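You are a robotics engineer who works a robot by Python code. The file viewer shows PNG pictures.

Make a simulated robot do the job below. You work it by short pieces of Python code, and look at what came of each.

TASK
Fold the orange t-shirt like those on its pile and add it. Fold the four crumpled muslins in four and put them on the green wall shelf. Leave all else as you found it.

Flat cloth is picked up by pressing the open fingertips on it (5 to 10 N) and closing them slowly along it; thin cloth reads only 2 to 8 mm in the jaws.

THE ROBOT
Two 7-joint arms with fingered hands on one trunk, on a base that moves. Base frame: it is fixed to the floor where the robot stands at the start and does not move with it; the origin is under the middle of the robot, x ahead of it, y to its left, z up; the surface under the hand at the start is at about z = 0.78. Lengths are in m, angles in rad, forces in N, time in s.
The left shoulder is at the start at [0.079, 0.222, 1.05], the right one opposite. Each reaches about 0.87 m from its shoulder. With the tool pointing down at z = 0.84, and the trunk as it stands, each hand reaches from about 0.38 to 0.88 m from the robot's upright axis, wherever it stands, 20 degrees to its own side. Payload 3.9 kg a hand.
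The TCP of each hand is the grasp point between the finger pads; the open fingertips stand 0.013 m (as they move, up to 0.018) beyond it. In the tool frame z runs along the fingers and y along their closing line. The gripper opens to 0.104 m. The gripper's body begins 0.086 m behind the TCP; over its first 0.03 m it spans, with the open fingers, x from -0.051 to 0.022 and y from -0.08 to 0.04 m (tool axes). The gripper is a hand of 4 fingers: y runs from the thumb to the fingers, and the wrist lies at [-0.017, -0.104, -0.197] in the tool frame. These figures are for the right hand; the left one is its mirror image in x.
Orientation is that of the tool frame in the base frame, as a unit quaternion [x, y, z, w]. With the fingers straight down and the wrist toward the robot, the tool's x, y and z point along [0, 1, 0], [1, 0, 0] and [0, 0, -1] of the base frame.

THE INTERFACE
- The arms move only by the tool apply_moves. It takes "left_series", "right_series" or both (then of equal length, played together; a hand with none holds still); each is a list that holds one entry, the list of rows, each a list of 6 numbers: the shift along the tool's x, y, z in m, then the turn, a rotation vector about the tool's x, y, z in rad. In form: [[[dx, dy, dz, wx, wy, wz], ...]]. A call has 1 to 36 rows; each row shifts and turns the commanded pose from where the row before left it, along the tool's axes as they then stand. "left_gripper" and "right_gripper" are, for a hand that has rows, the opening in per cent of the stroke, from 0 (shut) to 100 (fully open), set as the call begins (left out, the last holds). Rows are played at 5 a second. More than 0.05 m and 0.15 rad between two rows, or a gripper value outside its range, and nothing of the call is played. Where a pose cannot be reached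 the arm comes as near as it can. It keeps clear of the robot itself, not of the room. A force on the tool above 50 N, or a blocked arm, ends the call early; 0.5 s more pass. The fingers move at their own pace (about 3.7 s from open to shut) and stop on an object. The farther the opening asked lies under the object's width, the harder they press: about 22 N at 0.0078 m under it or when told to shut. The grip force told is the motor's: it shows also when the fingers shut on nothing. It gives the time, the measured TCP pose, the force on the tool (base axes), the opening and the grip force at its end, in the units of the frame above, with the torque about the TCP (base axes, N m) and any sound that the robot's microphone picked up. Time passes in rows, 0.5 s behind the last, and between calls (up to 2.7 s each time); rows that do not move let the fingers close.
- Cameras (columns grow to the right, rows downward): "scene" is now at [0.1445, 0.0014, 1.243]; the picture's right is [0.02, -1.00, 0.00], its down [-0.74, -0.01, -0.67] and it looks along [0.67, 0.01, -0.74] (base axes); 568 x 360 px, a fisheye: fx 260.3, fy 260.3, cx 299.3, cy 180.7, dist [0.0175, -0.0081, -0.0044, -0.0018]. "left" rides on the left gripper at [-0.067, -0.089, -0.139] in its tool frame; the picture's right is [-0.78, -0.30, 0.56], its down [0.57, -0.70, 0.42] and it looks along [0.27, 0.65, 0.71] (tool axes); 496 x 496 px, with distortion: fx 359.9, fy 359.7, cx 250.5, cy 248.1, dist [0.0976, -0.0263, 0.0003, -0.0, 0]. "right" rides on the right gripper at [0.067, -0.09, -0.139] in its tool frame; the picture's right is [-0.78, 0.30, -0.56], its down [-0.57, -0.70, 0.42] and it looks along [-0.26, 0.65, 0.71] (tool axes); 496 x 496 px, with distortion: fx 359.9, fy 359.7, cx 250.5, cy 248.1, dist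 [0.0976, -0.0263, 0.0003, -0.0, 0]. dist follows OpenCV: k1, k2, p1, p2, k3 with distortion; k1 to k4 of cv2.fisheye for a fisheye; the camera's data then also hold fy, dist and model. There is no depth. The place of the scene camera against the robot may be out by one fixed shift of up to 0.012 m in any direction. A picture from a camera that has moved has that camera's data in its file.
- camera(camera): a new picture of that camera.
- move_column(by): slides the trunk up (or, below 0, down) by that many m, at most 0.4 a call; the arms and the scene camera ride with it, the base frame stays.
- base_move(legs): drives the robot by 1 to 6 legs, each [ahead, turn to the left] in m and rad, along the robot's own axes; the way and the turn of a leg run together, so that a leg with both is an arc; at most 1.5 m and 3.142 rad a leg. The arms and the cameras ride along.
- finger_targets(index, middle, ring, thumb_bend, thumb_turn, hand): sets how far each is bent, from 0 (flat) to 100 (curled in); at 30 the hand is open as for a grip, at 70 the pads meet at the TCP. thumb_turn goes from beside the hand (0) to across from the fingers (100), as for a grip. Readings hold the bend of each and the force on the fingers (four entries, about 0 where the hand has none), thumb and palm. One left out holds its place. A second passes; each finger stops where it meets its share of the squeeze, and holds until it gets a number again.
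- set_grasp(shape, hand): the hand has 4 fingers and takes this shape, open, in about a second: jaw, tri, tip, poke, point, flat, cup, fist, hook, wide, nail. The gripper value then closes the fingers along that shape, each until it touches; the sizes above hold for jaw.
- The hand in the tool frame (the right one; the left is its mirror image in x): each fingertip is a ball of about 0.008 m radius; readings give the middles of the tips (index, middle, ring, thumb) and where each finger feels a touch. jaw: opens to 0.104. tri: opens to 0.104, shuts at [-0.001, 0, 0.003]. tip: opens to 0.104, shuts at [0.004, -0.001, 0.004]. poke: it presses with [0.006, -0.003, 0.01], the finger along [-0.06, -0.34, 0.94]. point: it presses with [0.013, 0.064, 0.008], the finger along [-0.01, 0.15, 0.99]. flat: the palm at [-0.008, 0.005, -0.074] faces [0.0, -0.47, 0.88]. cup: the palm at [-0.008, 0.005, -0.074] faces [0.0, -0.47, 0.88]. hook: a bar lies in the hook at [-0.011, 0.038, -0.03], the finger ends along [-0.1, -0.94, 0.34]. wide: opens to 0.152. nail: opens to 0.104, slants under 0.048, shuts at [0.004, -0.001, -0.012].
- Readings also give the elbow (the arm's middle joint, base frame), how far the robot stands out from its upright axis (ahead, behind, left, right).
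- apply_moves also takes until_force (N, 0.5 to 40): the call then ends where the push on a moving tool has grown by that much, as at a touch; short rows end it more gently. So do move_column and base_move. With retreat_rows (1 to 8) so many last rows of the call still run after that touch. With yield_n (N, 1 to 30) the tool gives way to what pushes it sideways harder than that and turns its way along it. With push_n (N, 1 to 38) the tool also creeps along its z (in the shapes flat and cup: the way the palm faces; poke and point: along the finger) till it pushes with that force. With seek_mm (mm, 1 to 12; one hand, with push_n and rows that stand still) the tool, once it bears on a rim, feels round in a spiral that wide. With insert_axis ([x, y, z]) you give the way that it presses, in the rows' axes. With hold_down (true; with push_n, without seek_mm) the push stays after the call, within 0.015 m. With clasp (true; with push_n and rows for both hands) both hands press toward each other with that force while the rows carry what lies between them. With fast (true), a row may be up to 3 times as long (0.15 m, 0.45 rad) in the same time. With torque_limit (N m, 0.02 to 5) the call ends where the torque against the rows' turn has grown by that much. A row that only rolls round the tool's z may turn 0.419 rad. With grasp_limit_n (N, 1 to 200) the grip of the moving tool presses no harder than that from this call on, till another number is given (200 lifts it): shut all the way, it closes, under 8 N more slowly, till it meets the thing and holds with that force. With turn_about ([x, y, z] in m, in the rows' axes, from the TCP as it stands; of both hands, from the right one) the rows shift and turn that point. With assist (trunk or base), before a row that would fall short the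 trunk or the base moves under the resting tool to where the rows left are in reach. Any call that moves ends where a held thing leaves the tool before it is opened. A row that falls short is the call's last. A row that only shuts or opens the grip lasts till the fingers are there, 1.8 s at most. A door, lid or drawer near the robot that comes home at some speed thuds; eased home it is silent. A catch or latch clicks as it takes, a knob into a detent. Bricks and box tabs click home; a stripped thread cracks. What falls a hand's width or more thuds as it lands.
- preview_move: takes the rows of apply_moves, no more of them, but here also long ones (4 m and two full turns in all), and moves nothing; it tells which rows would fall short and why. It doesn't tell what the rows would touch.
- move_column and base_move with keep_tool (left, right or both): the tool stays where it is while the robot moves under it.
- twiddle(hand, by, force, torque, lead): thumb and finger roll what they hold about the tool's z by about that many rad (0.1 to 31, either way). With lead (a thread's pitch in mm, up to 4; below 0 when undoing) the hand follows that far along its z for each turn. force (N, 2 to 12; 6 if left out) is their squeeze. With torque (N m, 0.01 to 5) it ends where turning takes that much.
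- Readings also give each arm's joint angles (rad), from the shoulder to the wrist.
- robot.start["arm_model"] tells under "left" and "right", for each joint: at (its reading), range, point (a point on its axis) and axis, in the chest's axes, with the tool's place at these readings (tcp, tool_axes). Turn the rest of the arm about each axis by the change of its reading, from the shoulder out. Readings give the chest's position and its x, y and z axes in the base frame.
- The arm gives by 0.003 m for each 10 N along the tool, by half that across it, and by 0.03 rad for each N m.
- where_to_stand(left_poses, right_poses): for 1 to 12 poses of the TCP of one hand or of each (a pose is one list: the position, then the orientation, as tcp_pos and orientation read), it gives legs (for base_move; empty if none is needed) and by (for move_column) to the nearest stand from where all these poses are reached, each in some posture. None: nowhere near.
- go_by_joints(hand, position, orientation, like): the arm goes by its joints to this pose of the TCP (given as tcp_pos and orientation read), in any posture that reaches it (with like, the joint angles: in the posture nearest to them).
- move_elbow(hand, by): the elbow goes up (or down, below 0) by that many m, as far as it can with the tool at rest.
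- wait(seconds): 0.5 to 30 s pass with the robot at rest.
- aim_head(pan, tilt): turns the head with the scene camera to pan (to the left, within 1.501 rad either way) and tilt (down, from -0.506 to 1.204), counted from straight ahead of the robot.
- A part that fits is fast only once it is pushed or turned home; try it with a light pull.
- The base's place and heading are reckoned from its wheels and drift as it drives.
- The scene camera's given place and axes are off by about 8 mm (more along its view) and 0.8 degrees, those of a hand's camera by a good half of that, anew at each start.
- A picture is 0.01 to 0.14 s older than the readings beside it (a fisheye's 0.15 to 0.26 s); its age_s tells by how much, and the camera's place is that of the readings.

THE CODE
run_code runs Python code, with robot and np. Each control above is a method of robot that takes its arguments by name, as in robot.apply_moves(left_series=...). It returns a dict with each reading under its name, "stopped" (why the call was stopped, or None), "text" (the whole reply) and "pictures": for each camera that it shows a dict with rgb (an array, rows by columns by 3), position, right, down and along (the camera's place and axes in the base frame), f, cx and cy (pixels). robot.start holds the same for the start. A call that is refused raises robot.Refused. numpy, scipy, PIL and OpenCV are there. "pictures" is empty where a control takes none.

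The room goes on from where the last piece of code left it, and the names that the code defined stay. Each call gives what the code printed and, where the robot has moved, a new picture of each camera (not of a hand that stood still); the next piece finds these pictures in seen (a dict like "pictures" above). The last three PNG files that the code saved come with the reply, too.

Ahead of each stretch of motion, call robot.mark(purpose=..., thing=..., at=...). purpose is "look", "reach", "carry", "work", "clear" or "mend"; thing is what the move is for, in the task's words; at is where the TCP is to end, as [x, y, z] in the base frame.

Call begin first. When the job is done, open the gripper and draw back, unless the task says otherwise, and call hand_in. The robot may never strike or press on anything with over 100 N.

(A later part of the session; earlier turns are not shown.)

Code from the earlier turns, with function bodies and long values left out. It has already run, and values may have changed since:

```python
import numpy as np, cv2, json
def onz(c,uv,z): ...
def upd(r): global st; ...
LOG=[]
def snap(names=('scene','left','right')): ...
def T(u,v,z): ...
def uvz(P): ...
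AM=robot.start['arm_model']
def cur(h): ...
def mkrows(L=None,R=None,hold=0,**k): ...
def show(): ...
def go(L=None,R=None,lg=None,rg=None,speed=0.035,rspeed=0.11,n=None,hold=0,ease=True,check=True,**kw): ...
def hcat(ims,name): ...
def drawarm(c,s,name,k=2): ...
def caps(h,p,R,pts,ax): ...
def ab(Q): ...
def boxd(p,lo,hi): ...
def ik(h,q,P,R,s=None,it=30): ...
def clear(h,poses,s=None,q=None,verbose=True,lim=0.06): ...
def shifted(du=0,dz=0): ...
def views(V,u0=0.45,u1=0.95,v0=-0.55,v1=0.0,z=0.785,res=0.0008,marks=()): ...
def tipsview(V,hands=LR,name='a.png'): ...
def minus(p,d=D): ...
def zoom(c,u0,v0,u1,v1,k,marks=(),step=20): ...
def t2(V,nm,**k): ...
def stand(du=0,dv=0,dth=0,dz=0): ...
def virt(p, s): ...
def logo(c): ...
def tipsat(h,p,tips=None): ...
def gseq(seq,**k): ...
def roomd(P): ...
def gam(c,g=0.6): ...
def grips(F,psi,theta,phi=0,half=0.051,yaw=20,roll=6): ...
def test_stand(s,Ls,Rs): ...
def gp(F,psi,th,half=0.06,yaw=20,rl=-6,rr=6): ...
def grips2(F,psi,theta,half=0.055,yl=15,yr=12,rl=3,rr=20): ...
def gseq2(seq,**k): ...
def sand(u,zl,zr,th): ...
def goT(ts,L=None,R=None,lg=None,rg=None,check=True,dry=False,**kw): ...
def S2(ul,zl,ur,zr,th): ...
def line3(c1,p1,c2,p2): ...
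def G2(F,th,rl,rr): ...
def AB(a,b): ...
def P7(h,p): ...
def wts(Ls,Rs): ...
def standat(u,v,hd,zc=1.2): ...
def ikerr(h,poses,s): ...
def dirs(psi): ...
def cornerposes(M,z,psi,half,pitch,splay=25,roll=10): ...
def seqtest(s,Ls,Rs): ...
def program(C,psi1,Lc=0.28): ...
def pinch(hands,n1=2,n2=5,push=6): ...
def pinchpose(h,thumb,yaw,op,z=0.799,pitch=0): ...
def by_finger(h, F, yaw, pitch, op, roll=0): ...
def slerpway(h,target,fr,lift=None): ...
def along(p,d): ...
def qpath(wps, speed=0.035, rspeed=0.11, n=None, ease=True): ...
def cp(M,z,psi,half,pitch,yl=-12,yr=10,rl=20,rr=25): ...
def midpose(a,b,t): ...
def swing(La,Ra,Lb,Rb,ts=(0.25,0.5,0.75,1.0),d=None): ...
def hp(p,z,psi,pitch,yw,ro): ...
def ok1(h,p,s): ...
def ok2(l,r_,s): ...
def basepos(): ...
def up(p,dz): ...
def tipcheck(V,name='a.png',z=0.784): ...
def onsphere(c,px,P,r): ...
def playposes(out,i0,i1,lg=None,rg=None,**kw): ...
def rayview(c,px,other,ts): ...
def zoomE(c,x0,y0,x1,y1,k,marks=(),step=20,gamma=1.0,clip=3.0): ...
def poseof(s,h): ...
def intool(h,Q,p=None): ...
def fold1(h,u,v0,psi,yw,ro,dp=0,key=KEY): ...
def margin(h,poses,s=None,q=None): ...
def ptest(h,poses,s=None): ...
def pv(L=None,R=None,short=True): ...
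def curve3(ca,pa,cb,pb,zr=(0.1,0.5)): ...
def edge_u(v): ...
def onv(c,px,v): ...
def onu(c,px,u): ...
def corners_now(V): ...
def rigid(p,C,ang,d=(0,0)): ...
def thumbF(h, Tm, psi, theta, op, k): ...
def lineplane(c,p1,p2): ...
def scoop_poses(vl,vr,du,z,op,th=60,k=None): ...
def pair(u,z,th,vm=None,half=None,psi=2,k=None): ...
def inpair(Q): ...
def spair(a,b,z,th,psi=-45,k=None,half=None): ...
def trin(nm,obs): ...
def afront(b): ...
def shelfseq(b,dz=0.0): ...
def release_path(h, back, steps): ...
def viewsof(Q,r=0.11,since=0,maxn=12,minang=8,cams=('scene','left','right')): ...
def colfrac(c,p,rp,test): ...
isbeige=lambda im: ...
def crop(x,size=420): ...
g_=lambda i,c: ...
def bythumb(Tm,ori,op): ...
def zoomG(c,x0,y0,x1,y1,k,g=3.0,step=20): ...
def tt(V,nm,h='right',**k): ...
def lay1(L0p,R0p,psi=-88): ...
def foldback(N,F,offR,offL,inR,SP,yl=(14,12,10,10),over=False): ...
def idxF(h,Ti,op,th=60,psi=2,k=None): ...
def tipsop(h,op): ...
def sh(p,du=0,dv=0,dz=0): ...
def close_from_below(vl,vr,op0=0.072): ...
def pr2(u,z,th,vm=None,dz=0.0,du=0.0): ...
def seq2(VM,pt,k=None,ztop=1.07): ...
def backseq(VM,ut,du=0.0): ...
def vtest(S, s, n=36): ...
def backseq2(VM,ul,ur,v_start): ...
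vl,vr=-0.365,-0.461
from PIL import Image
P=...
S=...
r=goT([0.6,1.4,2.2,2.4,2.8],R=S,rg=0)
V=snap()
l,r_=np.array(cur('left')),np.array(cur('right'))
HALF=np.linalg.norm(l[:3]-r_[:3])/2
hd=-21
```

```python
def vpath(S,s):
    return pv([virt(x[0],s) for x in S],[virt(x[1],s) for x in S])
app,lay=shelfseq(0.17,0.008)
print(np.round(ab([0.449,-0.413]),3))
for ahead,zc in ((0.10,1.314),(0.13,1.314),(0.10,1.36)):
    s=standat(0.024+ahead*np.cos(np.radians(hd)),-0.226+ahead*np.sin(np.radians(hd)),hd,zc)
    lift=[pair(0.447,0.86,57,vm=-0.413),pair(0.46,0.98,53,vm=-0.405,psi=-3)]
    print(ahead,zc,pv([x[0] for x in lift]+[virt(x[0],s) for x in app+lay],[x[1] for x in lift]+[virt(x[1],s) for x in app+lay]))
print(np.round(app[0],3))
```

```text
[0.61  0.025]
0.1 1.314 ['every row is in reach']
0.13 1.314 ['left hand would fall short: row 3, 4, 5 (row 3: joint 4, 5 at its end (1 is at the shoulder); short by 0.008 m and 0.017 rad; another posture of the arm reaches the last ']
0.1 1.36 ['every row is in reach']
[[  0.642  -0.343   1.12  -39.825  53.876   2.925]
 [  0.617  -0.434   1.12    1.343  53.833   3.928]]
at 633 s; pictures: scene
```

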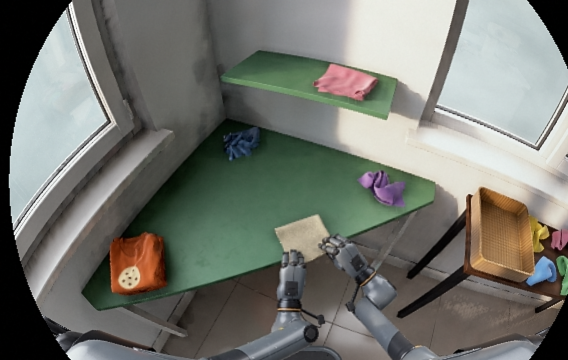

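```python
HALF=0.0468
app,lay=shelfseq(0.17,0.008)
hv=np.array([np.cos(np.radians(hd)),np.sin(np.radians(hd))])*0.10
lift=[pair(0.449,0.85,58,vm=-0.413),pair(0.475,0.97,54,vm=-0.40,psi=-3),tuple(sh(x,-hv[0],-hv[1],0) for x in app[0])]
print(pv([x[0] for x in lift],[x[1] for x in lift]))
robot.mark(purpose='carry',thing='beige muslin',at=list(T(*((np.array(lay[-1][0][:3])+lay[-1][1][:3])/2))))
r=go(L=[x[0] for x in lift],R=[x[1] for x in lift],speed=0.03); print(r['stopped'])
r=upd(robot.base_move(legs=[[0.10,0]])); print(r['stopped']); show()
V=snap()
Image.fromarray(V['scene']['rgb']).resize((1136,720),Image.LANCZOS).save('s.png')
print(pv([x[0] for x in app[1:]+lay],[x[1] for x in app[1:]+lay]))
```

```text
['every row is in reach']
None
None
left [  0.642   -0.3448   1.1212 -39.6422  54.0945   2.8748] F [1.0, -2.8, 0.7] open 0.0 grip 21.8 ff [0.0, 0.1, 0.0, 0.0, 0.0, 0.1] elb [0.351 0.124 1.126] q [-0.072, 0.899, -0.297, 2.447, 2.855, 0.595, -2.11]
right [ 0.6172 -0.4322  1.1199  1.2954 54.2376  4.5005] F [-0.1, 2.9, -0.1] open 0.0 grip 22.1 ff [0.1, 0.0, 0.0, 0.1, 0.0, 0.0] elb [ 0.087 -0.548  1.028] q [-0.072, 0.255, -0.695, 2.107, -0.667, -0.417, 0.82]
clock 638.0 chest [0.2026, -0.2038, 1.3139] base [0.2068, -0.2034, -0.002]
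['every row is in reach']
at 639 s; pictures: scene, right, left, s.png
```

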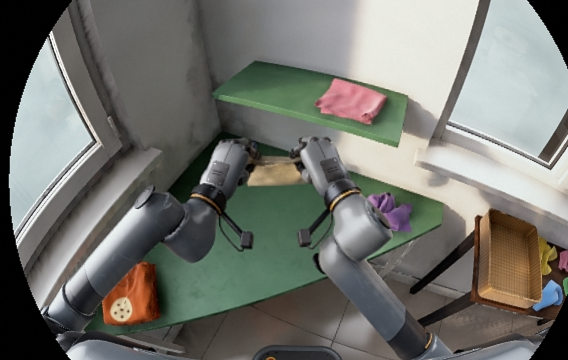

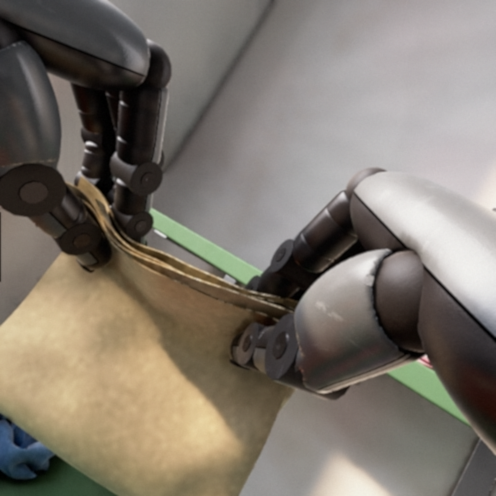

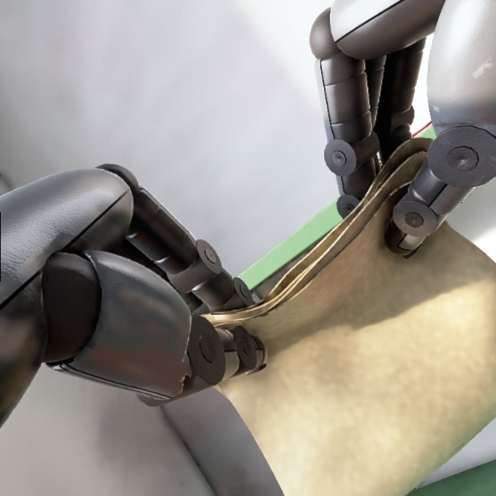

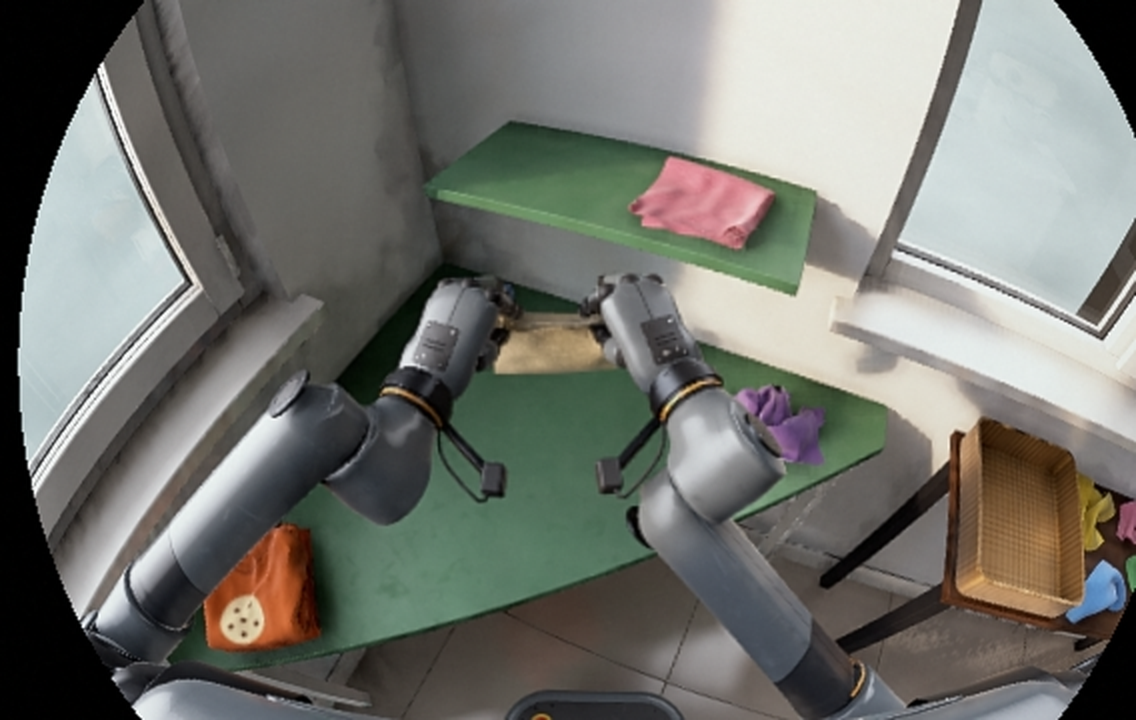

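```python
o=curve3(V['left'],[(385,492),(440,450),(492,408)],V['scene'],[(247,186.5),(280,185.5),(310,184)],zr=(0.1,0.4))
for q,d in o: print(np.round(q,3),round(d,1))
o=curve3(V['right'],[(3,372),(60,420),(170,492)],V['scene'],[(247,186.5),(280,185.5),(310,184)],zr=(0.1,0.4))
for q,d in o: print(np.round(q,3),round(d,1))
print(np.round((np.array(cur('left'))+cur('right'))[:3]/2,3))
c=V['scene']
for p in [(630,207),(668,157),(775,193),(742,248),(640,222),(428,186),(799,283),(815,189),(512,121)]:
    Q=uvz(onz(c,[np.array(p)/2-0.25],1.155)[0]); print(p,np.round(ab(Q),3))
```

```text
[ 0.643 -0.36   1.025] 0.0
[ 0.635 -0.391  1.023] 0.0
[ 0.626 -0.422  1.023] 0.0
[ 0.634 -0.344  1.04 ] 0.0
[ 0.628 -0.378  1.035] 0.0
[ 0.608 -0.435  1.04 ] 0.0
[ 0.63  -0.388  1.121]
(630, 207) [0.902 0.155]
(668, 157) [1.054 0.159]
(775, 193) [ 1.035 -0.003]
(742, 248) [0.886 0.009]
(640, 222) [0.877 0.132]
(428, 186) [0.843 0.426]
(799, 283) [ 0.857 -0.064]
(815, 189) [ 1.083 -0.055]
(512, 121) [1.069 0.435]
at 639 s; pictures: none, as the robot has not moved
```

```python
HALF=0.0452
def shelfseq2(b,dz=0.0,aE=1.04):
    a0=afront(b)-0.859+aE-1.04
    app=[(0.77,b,1.27+dz,45,-33),(0.86,b,1.305+dz,42,-43),(1.022+a0,b,1.285+dz,42,-43)]
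    lay=[(1.022+a0,b,1.262+dz/2,42,-43),(1.010+a0,b,1.248+dz/2,42,-43),(0.985+a0,b-0.001,1.238+dz/2,43,-43),(0.955+a0,b-0.002,1.216+dz,44,-43),(0.93+a0,b-0.003,1.188+dz,44,-43),(0.919+a0,b-0.003,1.174+dz,44,-43)]
    return [spair(*x) for x in app],[spair(*x) for x in lay]
app,lay=shelfseq2(0.175,0.008)
print(afront(0.175))
print(pv([x[0] for x in app+lay],[x[1] for x in app+lay]))
for i,h in enumerate(('left','right')): clear(h,[x[i] for x in app+lay])
r=go(L=[x[0] for x in app],R=[x[1] for x in app],speed=0.035); print(r['stopped']); show()
V=snap()
Image.fromarray(V['scene']['rgb']).resize((1136,720),Image.LANCZOS).save('s.png')
```

```text
0.855032
['every row is in reach']
left ikerr 0.000 {'shelf': (0.016, 'thumb', 8), 'backwall': (0.043, 'finger', 3)}
right ikerr 0.000 {'shelf': (0.016, 'thumb', 8), 'backwall': (0.038, 'finger', 3)}
Traceback (most recent call last):
  File "code307", line 11, in <module>
    r=go(L=[x[0] for x in app],R=[x[1] for x in app],speed=0.035); print(r['stopped']); show()
  File "code14", line 54, in go
    if 'fall short' in t: raise Exception(t)
                          ^^^^^^^^^^^^^^^^^^
Exception: left hand would fall short: row 2, 3, 4 (row 2: joint 4, 5 at its end (1 is at the shoulder); short by 0.011 m and 0.017 rad; another posture of the arm reaches the last pose; with assist the robot looks for a place from which the rows are in reach)
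left fingertips at the last pose, as now bent (base frame): [[1.017, -0.228, 1.293], [1.031, -0.216, 1.29], [1.039, -0.198, 1.291], [1.014, -0.215, 1.281]]
right fingertips at the last pose, as now bent (base frame): [[0.99, -0.296, 1.293], [0.99, -0.314, 1.289], [0.983, -0.332, 1.289], [0.978, -0.301, 1.281]]
at 639 s; pictures: scene
```

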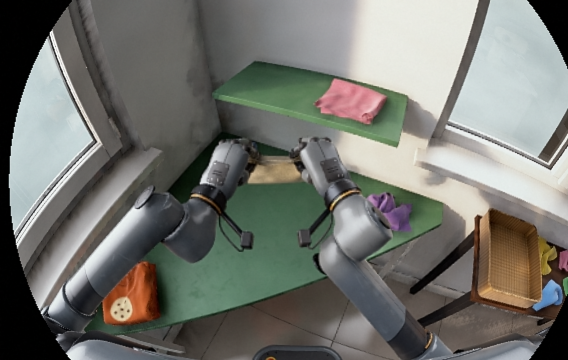

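```python
def tst(S,speed=0.035):
    a,out=mkrows([x[0] for x in S],[x[1] for x in S],speed=speed)
    t=[l for l in robot.preview_move(**a)['text'].split('\n') if 'fingertips' not in l]
    return [x[:130] for x in t]
for w in ([(0.775,0.16,1.18,50,-17),(0.80,0.16,1.27,45,-28)],[(0.78,0.15,1.19,48,-18),(0.80,0.15,1.275,42,-30)],[(0.78,0.17,1.19,46,-15),(0.80,0.17,1.275,42,-25)],[(0.77,0.13,1.19,50,-22),(0.80,0.14,1.275,45,-33)]):
    S=[spair(*x) for x in w]+[spair(0.88,0.17,1.305,42,-40),app[2]]
    print(w,tst(S))
```

```text
[(0.775, 0.16, 1.18, 50, -17), (0.8, 0.16, 1.27, 45, -28)] ['left hand would fall short: row 3, 4, 5, 6 (row 3: joint 5 at its end (1 is at the shoulder); short by 0.007 m and 0.0 rad; anothe']
[(0.78, 0.15, 1.19, 48, -18), (0.8, 0.15, 1.275, 42, -30)] ['left hand would fall short: row 3, 4, 5, 6, 7 (row 3: joint 5 at its end (1 is at the shoulder); short by 0.016 m and 0.017 rad; a']
[(0.78, 0.17, 1.19, 46, -15), (0.8, 0.17, 1.275, 42, -25)] ['left hand would fall short: row 3, 4, 5, 6 (row 3: joint 5 at its end (1 is at the shoulder); short by 0.031 m and 0.035 rad; anot']
[(0.77, 0.13, 1.19, 50, -22), (0.8, 0.14, 1.275, 45, -33)] ['left hand would fall short: row 4, 5, 6, 7 (row 4: joint 5 at its end (1 is at the shoulder); short by 0.02 m and 0.035 rad; anoth']
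at 639 s; pictures: scene
```

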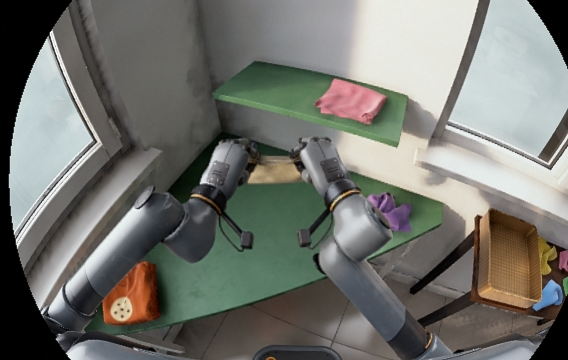

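```python
for w in ([(0.765,0.17,1.19,54,-25),(0.79,0.17,1.275,50,-36)],[(0.765,0.17,1.19,58,-20),(0.79,0.17,1.275,54,-30)],[(0.77,0.19,1.19,55,-25),(0.80,0.19,1.275,50,-38)],[(0.78,0.18,1.16,55,-28),(0.80,0.18,1.275,48,-40)],[(0.76,0.17,1.19,52,-24),(0.77,0.17,1.28,46,-35)]):
    S=[spair(*x) for x in w]+[spair(0.88,0.175,1.305,44,-43),app[2]]
    print(w,tst(S))
```

```text
[(0.765, 0.17, 1.19, 54, -25), (0.79, 0.17, 1.275, 50, -36)] ['every row is in reach']
[(0.765, 0.17, 1.19, 58, -20), (0.79, 0.17, 1.275, 54, -30)] ['every row is in reach']
[(0.77, 0.19, 1.19, 55, -25), (0.8, 0.19, 1.275, 50, -38)] ['every row is in reach']
[(0.78, 0.18, 1.16, 55, -28), (0.8, 0.18, 1.275, 48, -40)] ['every row is in reach']
[(0.76, 0.17, 1.19, 52, -24), (0.77, 0.17, 1.28, 46, -35)] ['every row is in reach']
at 639 s; pictures: scene
```

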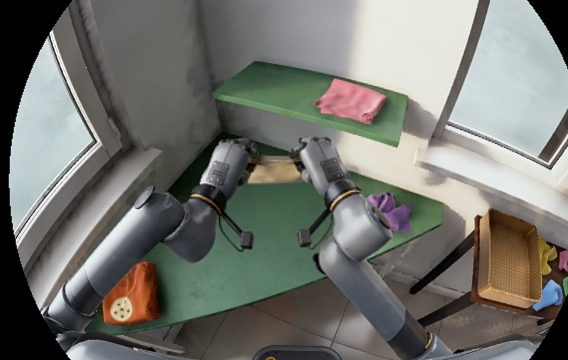

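```python
S=[spair(*x) for x in [(0.76,0.175,1.19,54,-25),(0.79,0.175,1.277,50,-36),(0.88,0.175,1.305,44,-43)]]+[app[2]]
print(tst(S+lay))
r=go(L=[x[0] for x in S],R=[x[1] for x in S],speed=0.035); print(r['stopped']); show()
V=snap()
Image.fromarray(V['scene']['rgb']).resize((1136,720),Image.LANCZOS).save('s.png')
```

```text
['every row is in reach']
None
left [  0.8765  -0.5632   1.2942 -63.2466  44.8648  -3.0111] F [-0.4, -2.8, 0.5] open 0.0 grip 22.2 ff [0.0, 0.1, 0.1, 0.0, 0.1, 0.0] elb [ 0.567 -0.103  1.381] q [1.618, 0.754, -1.391, 1.136, 2.248, -0.168, -0.459]
right [  0.8147  -0.6287   1.2928 -29.9821  44.138    8.3603] F [1.5, 1.8, 0.0] open 0.0 grip 21.6 ff [0.0, 0.0, 0.0, 0.0, 0.0, 0.0] elb [ 0.334 -0.612  1.157] q [0.869, 0.274, -0.4, 1.504, -0.265, -1.018, 0.883]
clock 642.2 chest [0.2046, -0.2043, 1.3139] base [0.2067, -0.2034, -0.002]
at 642 s; pictures: scene, right, left, s.png
```

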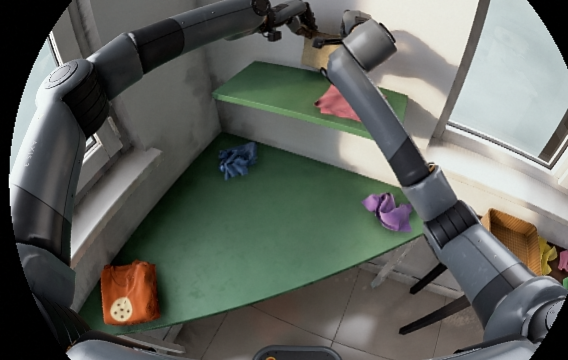

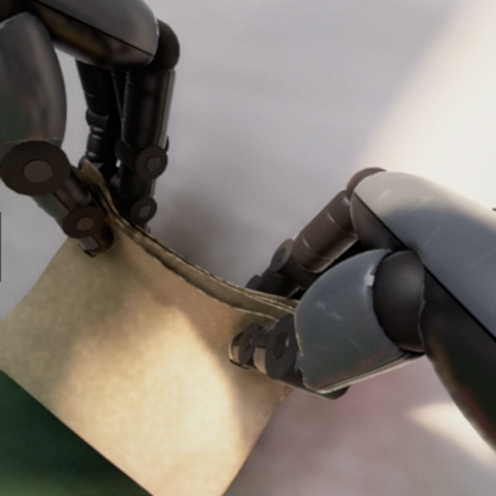

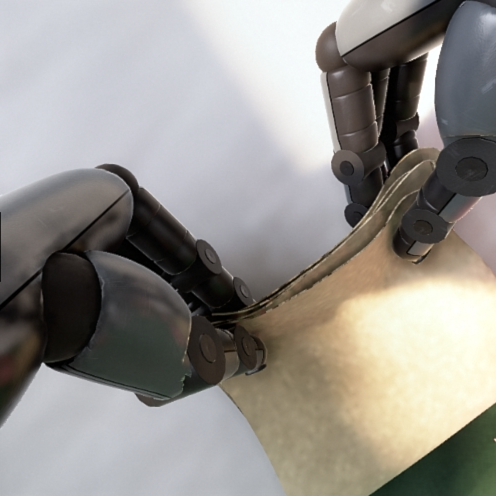

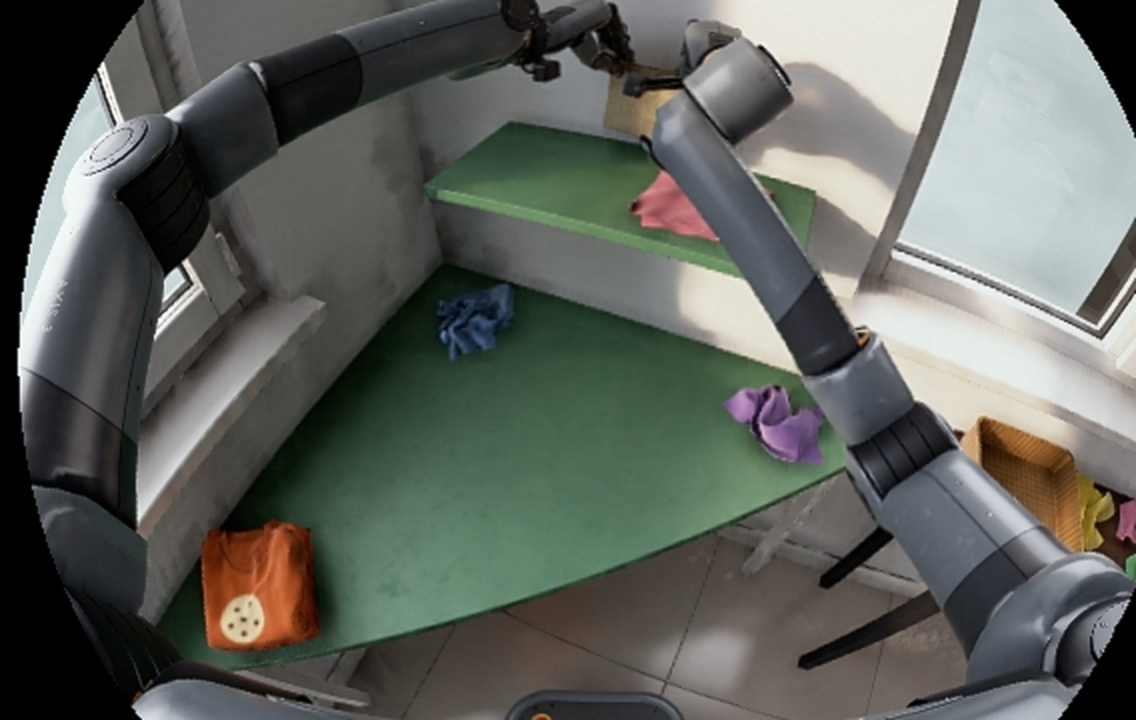

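```python
o=curve3(V['scene'],[(302,62.5),(318,67)],V['right'],[(-40,340),(0,372),(80,437),(152,495),(200,535)],zr=(0.4,1.0))
for q,d in o: print(np.round(ab(q),3),round(q[2],3),round(d,1))
o=curve3(V['scene'],[(302,62.5),(318,67)],V['left'],[(290,550),(362,495),(430,445),(495,400)],zr=(0.4,1.0))
for q,d in o: print(np.round(ab(q),3),round(q[2],3),round(d,1))
print(np.round(ab(cur('left')),3),np.round(ab(cur('right')),3))
```

```text
[1.013 0.241] 1.203 0.2
[1.015 0.194] 1.199 0.2
[1.003 0.237] 1.208 0.2
[1.008 0.192] 1.202 0.1
[1.018 0.222] [1.021 0.132]
at 642 s; pictures: none, as the robot has not moved
```

```python
b=0.177
lay=[spair(a_,b-db,z,th,-43) for a_,db,z,th in [(1.032,0,1.265,44),(1.028,0,1.246,45),(1.008,0,1.239,45),(0.978,0.001,1.231,45),(0.95,0.002,1.212,45),(0.926,0.003,1.191,45),(0.915,0.003,1.18,45)]]
print(tst(lay,0.015))
for i,h in enumerate(('left','right')): clear(h,[x[i] for x in lay])
r=go(L=[x[0] for x in lay],R=[x[1] for x in lay],speed=0.015); print(r['stopped']); show()
V=snap()
Image.fromarray(V['scene']['rgb']).resize((1136,720),Image.LANCZOS).save('s.png')
```

```text
['every row is in reach']
left ikerr 0.000 {'shelf': (0.013, 'thumb', 6), 'backwall': (0.031, 'finger', 0)}
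right ikerr 0.000 {'shelf': (0.013, 'thumb', 6), 'backwall': (0.026, 'finger', 0)}
None
left [  0.8001  -0.4918   1.1806 -64.1195  47.1749  -1.7562] F [-1.5, -4.8, 0.8] open 0.0 grip 22.0 ff [0.1, 0.0, 0.0, 0.1, 0.0, 0.1] elb [ 0.556 -0.006  1.359] q [1.452, 1.058, -1.52, 1.693, 2.332, 0.201, -0.625]
right [  0.7392  -0.5575   1.1801 -28.7688  47.4518   6.4211] F [2.8, 4.6, -0.1] open 0.0 grip 21.9 ff [0.0, 0.0, 0.1, 0.0, 0.0, 0.0] elb [ 0.246 -0.587  1.072] q [0.476, 0.227, -0.579, 1.756, -0.656, -0.984, 1.077]
clock 646.2 chest [0.2037, -0.2037, 1.3138] base [0.2067, -0.2034, -0.002]
at 646 s; pictures: scene, right, left, s.png
```

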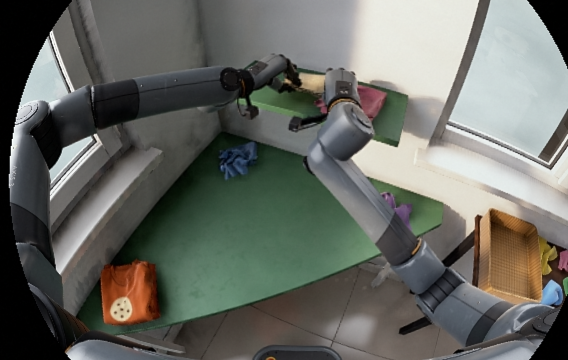

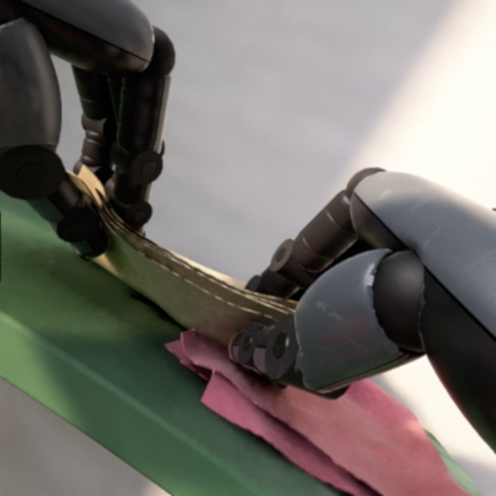

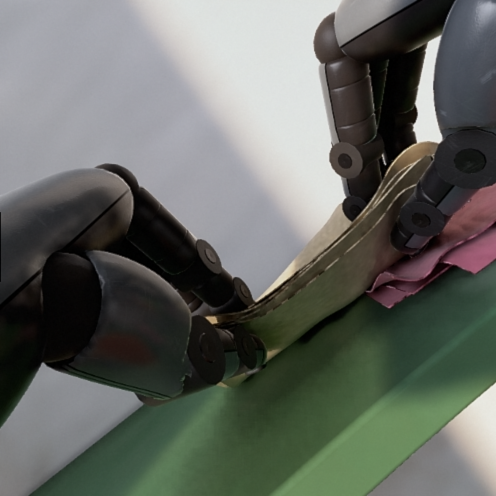

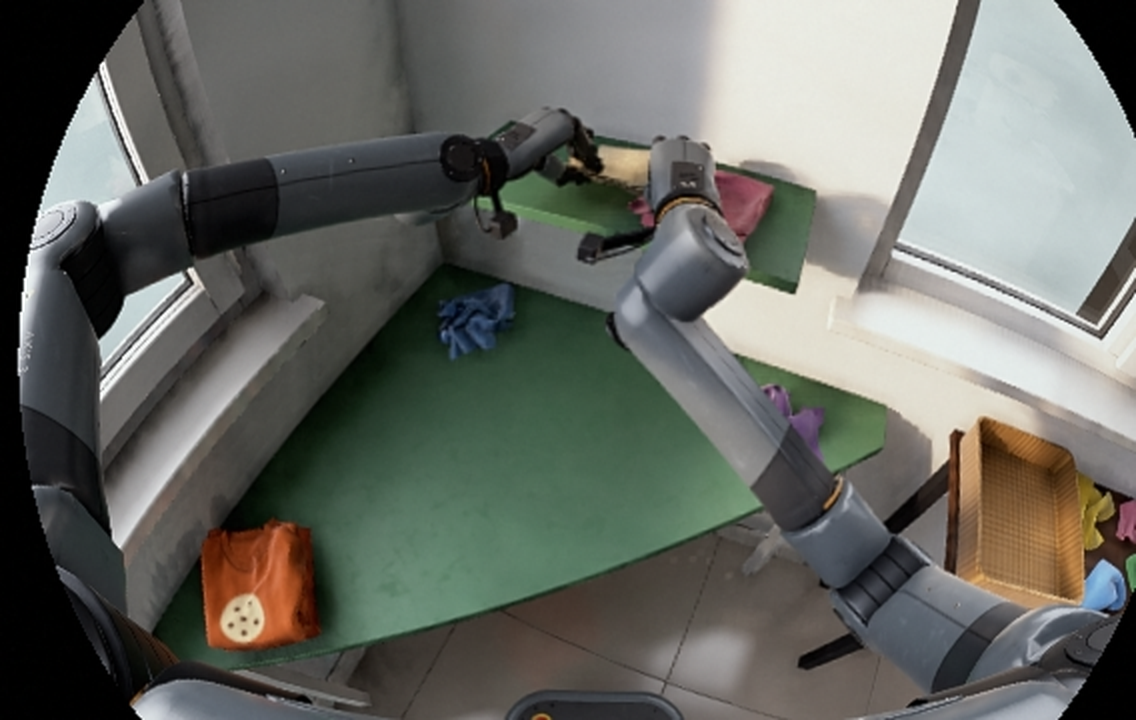

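```python
f_,n_=dirs(-43)
stp=[(0.004,0.001,0.009),(0.022,0.001,0.026),(0.05,0.003,0.034),(0.10,0.012,0.034)]
Lr=[sh(p,-0.002*n_[0],-0.002*n_[1],-0.002) for p in release_path('left',-f_,stp)]
Rr=[sh(p,0.002*n_[0],0.002*n_[1],0.001) for p in release_path('right',-f_,stp)]
print(np.round(Lr,3),np.round(Rr,3))
robot.mark(purpose='clear',thing='beige muslin',at=list(T(*Rr[-1][:3])))
r=goT([0.4,1,1.6,2.2],L=Lr,R=Rr,lg=33,rg=33); print(r['stopped']); show()
V=snap()
Image.fromarray(V['scene']['rgb']).resize((1136,720),Image.LANCZOS).save('s.png')
```

```text
[[  0.797  -0.493   1.183 -64.12   47.175  -1.756]
 [  0.787  -0.486   1.189 -64.12   47.175  -1.756]
 [  0.767  -0.47    1.194 -64.12   47.175  -1.756]
 [  0.731  -0.435   1.203 -64.12   47.175  -1.756]] [[  0.74   -0.555   1.185 -28.769  47.452   6.421]
 [  0.732  -0.545   1.192 -28.769  47.452   6.421]
 [  0.714  -0.528   1.197 -28.769  47.452   6.421]
 [  0.677  -0.493   1.206 -28.769  47.452   6.421]]
None
left [  0.7301  -0.4347   1.2009 -64.643   46.9794  -1.3132] F [0.9, -0.1, 0.4] open 0.0346 grip 0.0 ff [0.0, 0.0, 0.0, 0.0, 0.1, 0.0] elb [0.519 0.058 1.403] q [1.58, 1.34, -1.648, 2.068, 2.499, 0.298, -0.737]
right [  0.6764  -0.4948   1.2057 -28.6914  46.9449   6.34  ] F [0.4, -0.5, 0.3] open 0.0335 grip 0.0 ff [0.0, 0.0, 0.0, 0.1, 0.0, 0.0] elb [ 0.235 -0.58   1.065] q [0.438, 0.222, -0.733, 1.99, -0.709, -1.232, 1.047]
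clock 649.6 chest [0.204, -0.2039, 1.3143] base [0.2067, -0.2034, -0.002]
at 650 s; pictures: scene, right, left, s.png
```

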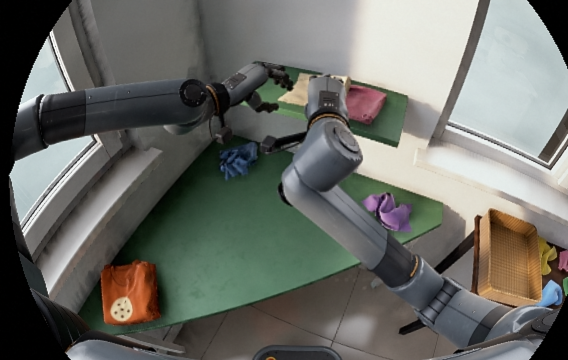

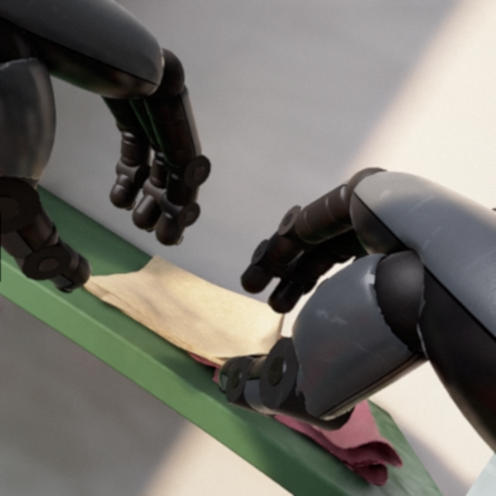

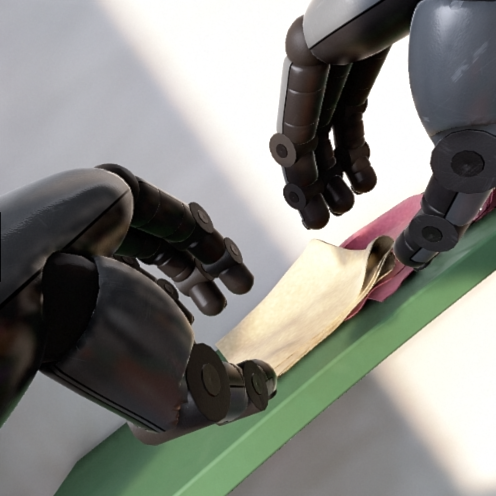

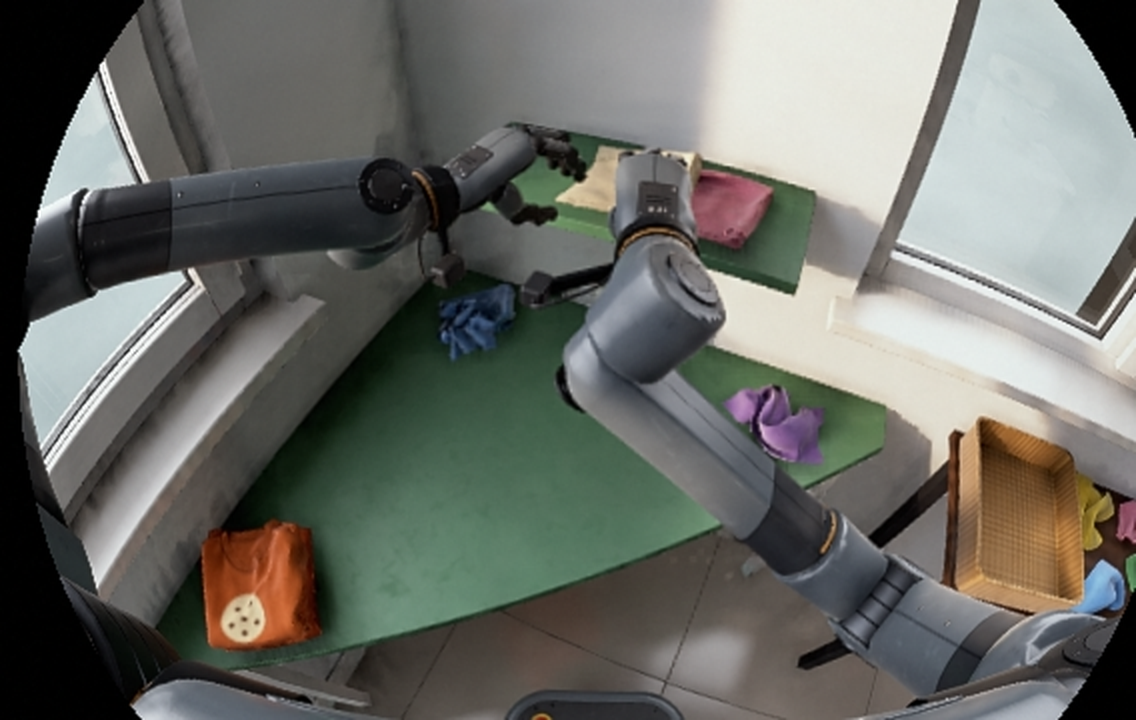

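```python
vs=viewsof((1.0,-0.33,0.80),r=0.12)
print(len(vs),len(LOG))
# nearest distinct views
sel=[]
for x in sorted(vs,key=lambda x:x[2]):
    c=LOG[x[0]][x[1]]
    # blue fraction in the crop
    p,rp=x[3],x[4]; H_,W_=c['rgb'].shape[:2]
    im=c['rgb'][int(max(p[1]-rp,0)):int(min(p[1]+rp,H_)),int(max(p[0]-rp,0)):int(min(p[0]+rp,W_))].astype(int)
    fr=((im[...,2]>im[...,0]*1.35+4)&(im[...,2]>im[...,1]*1.1)).mean()
    if fr<0.15: continue
    if any(np.linalg.norm(c['position']-LOG[y[0]][y[1]]['position'])<0.06 for y in sel): continue
    sel.append(x); print(x[0],x[1],round(x[2],2),np.round(uvz(c['position']),2),round(fr,2))
    if len(sel)>=12: break
ims=[crop(x,500) for x in sel]
for k in range(3):
    if ims[4*k:4*k+4]: hcat(ims[4*k:4*k+4],'b%d.png'%k)
```

```text
348 183
5 right 0.32 [ 0.71 -0.36  0.93] 0.35
32 right 0.43 [ 0.65 -0.23  1.02] 0.38
92 right 0.54 [ 0.52 -0.21  1.02] 0.26
172 right 0.55 [ 0.5  -0.47  0.98] 0.16
150 right 0.57 [ 0.49 -0.57  0.89] 0.26
107 right 0.58 [ 0.49 -0.45  1.04] 0.36
6 right 0.59 [ 0.47 -0.38  1.06] 0.37
89 left 0.61 [ 0.42 -0.16  0.87] 0.28
63 right 0.62 [ 0.42 -0.24  1.01] 0.24
28 left 0.65 [ 0.47 -0.06  1.07] 0.29
91 left 0.66 [ 0.38 -0.18  0.95] 0.21
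87 right 0.66 [ 0.46 -0.42  1.17] 0.19
at 650 s; pictures: b0.png, b1.png, b2.png
```

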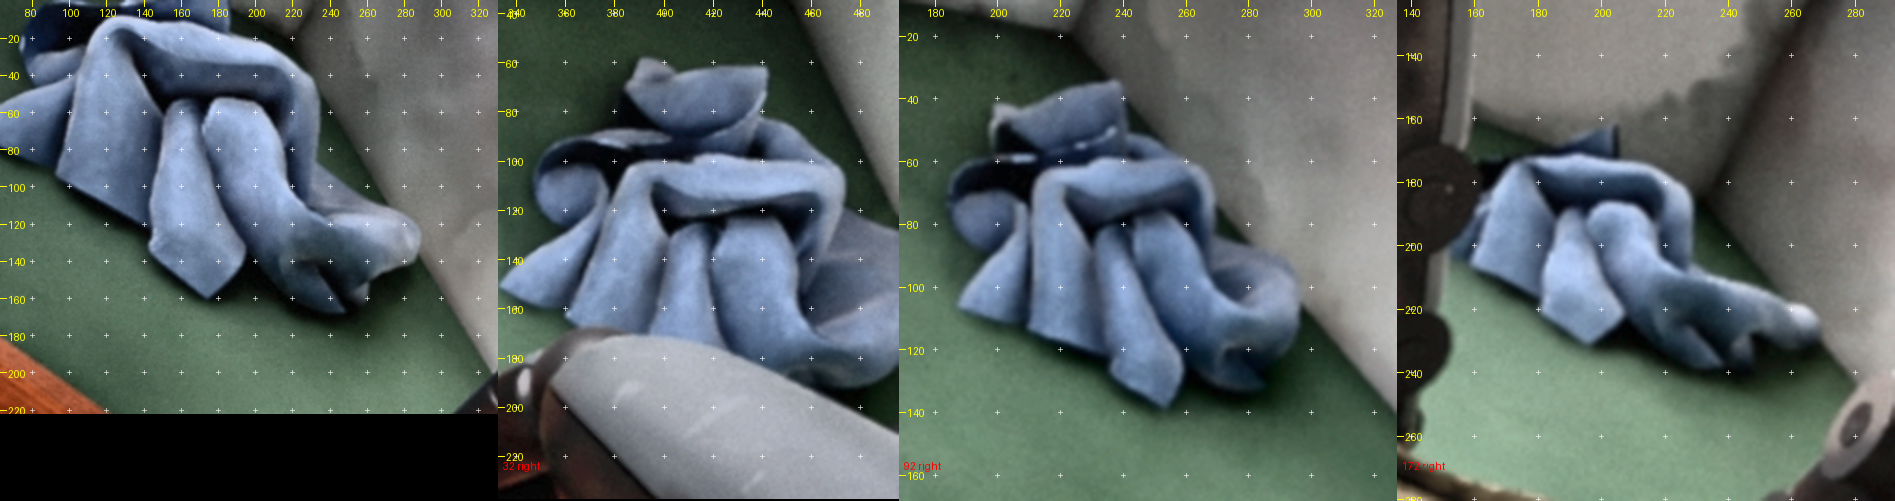

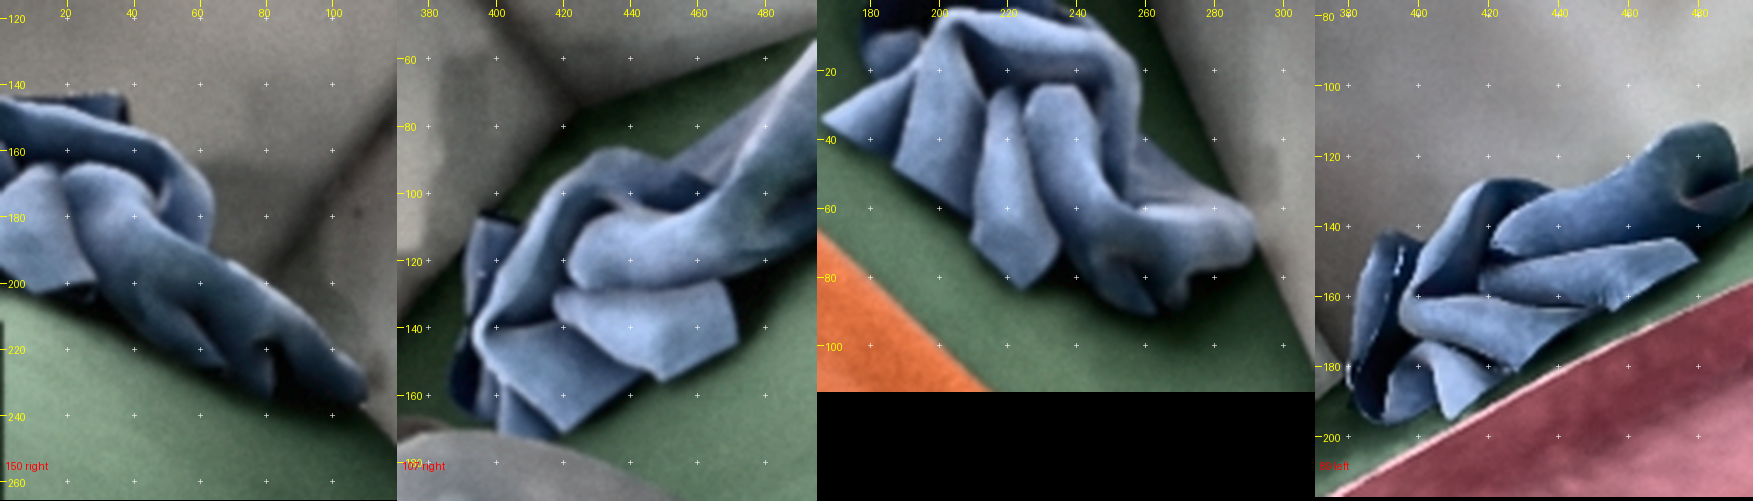

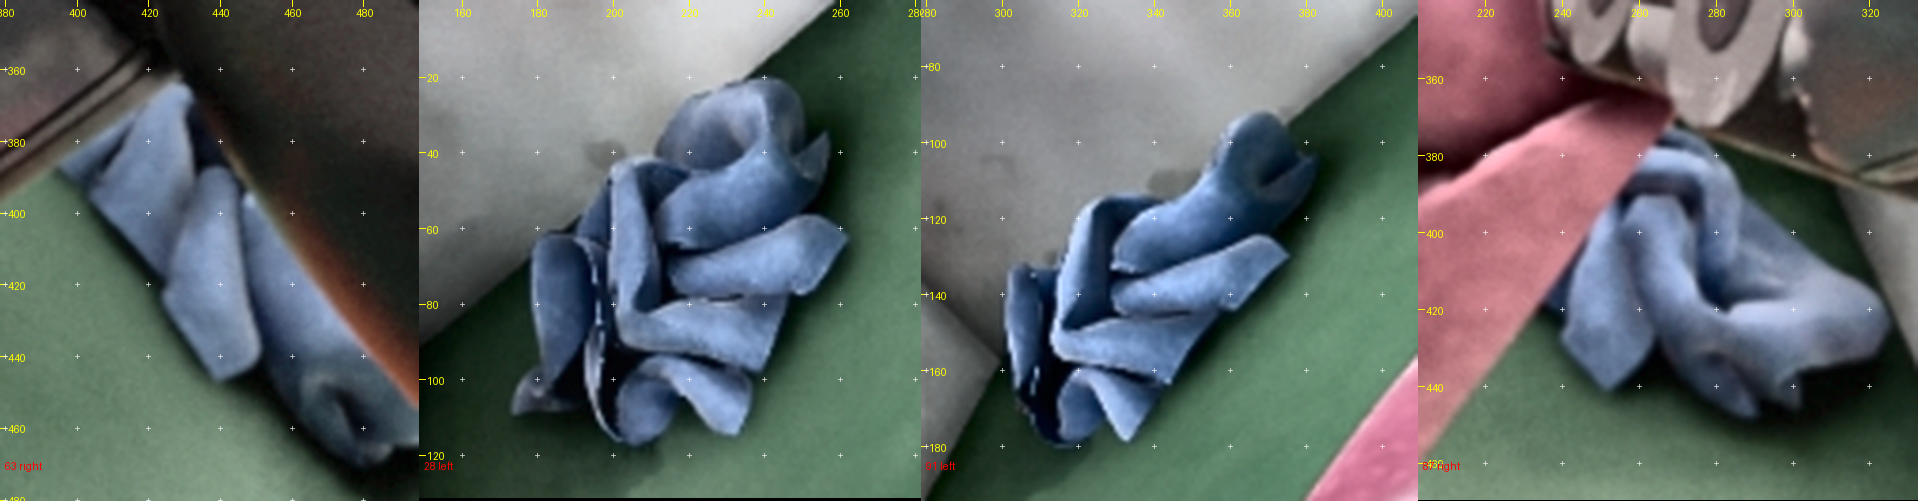

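```python
G=lambda i,n: LOG[i][n]
A=trin('tongue tip',[(G(5,'right'),(174,159)),(G(92,'right'),(253,138)),(G(172,'right'),(196,231)),(G(28,'left'),(262,62.5)),(G(91,'left'),(375,130)),(G(107,'right'),(472,144.5)),(G(89,'left'),(480,150))])
B=trin('tongue left',[(G(5,'right'),(143,134)),(G(92,'right'),(236,125)),(G(172,'right'),(181,220)),(G(28,'left'),(250,77)),(G(91,'left'),(361,144)),(G(107,'right'),(449,156)),(G(89,'left'),(456,164))])
C=trin('tongue right',[(G(5,'right'),(194,135)),(G(92,'right'),(259,125)),(G(172,'right'),(207,221)),(G(28,'left'),(253,57)),(G(91,'left'),(369,125)),(G(107,'right'),(466,127)),(G(89,'left'),(473,143))])
D=trin('flap tip',[(G(5,'right'),(93,94)),(G(92,'right'),(210,113)),(G(172,'right'),(159,205)),(G(28,'left'),(240,98)),(G(91,'left'),(344,163)),(G(107,'right'),(420,171)),(G(89,'left'),(429,181))])
E=trin('left tip',[(G(32,'right'),(334,152)),(G(92,'right'),(187,105)),(G(6,'right'),(166,34)),(G(28,'left'),(232,114.5)),(G(91,'left'),(333,178)),(G(89,'left'),(409,195))])
F=trin('far tip',[(G(32,'right'),(442,62)),(G(92,'right'),(239,35)),(G(172,'right'),(205,162))])
hcat([zoomE(G(5,'right'),40,0,300,180,4,clip=2),zoomE(G(28,'left'),160,10,280,130,6,clip=2)],'b0.png')
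c=LOG[-1]['scene']; hcat([zoomE(c,210,132,270,190,12,clip=2,step=10),zoomE(G(6,'right'),150,0,300,100,7,clip=2)],'b1.png')
```

```text
tongue tip [ 0.927 -0.347  0.782] ab [0.901 0.41 ] [[-2.2, -1.0], [-1.0, -1.5], [2.8, -2.3], [-4.0, 3.5], [3.4, -2.5], [-1.2, 5.1], [6.6, -3.5]]
tongue left [ 0.932 -0.321  0.782] ab [0.886 0.432] [[-1.6, -3.8], [-1.8, -0.2], [3.2, -2.3], [-3.2, 4.0], [3.0, -2.0], [-1.3, 4.0], [6.9, -3.7]]
tongue right [ 0.945 -0.35   0.793] ab [0.915 0.421] [[-3.3, 4.0], [-0.8, -1.8], [2.1, -0.6], [-5.8, 2.0], [1.0, -3.5], [1.1, 7.2], [4.3, -3.9]]
flap tip [ 0.93  -0.285  0.782] ab [0.859 0.456] [[-2.4, -0.7], [-1.5, -1.5], [2.6, -1.5], [-4.9, 3.1], [3.0, -2.2], [-0.7, 5.1], [6.0, -3.8]]
left tip [ 0.922 -0.257  0.78 ] ab [0.833 0.47 ] [[-0.1, -0.9], [-1.4, -1.3], [-3.3, -2.1], [-3.3, 3.4], [2.7, -1.8], [6.6, -4.0]]
far tip [ 1.014 -0.286  0.844] ab [0.919 0.515] [[-1.5, 3.8], [-2.1, -0.4], [2.0, -1.6]]
at 650 s; pictures: b0.png, b1.png
```

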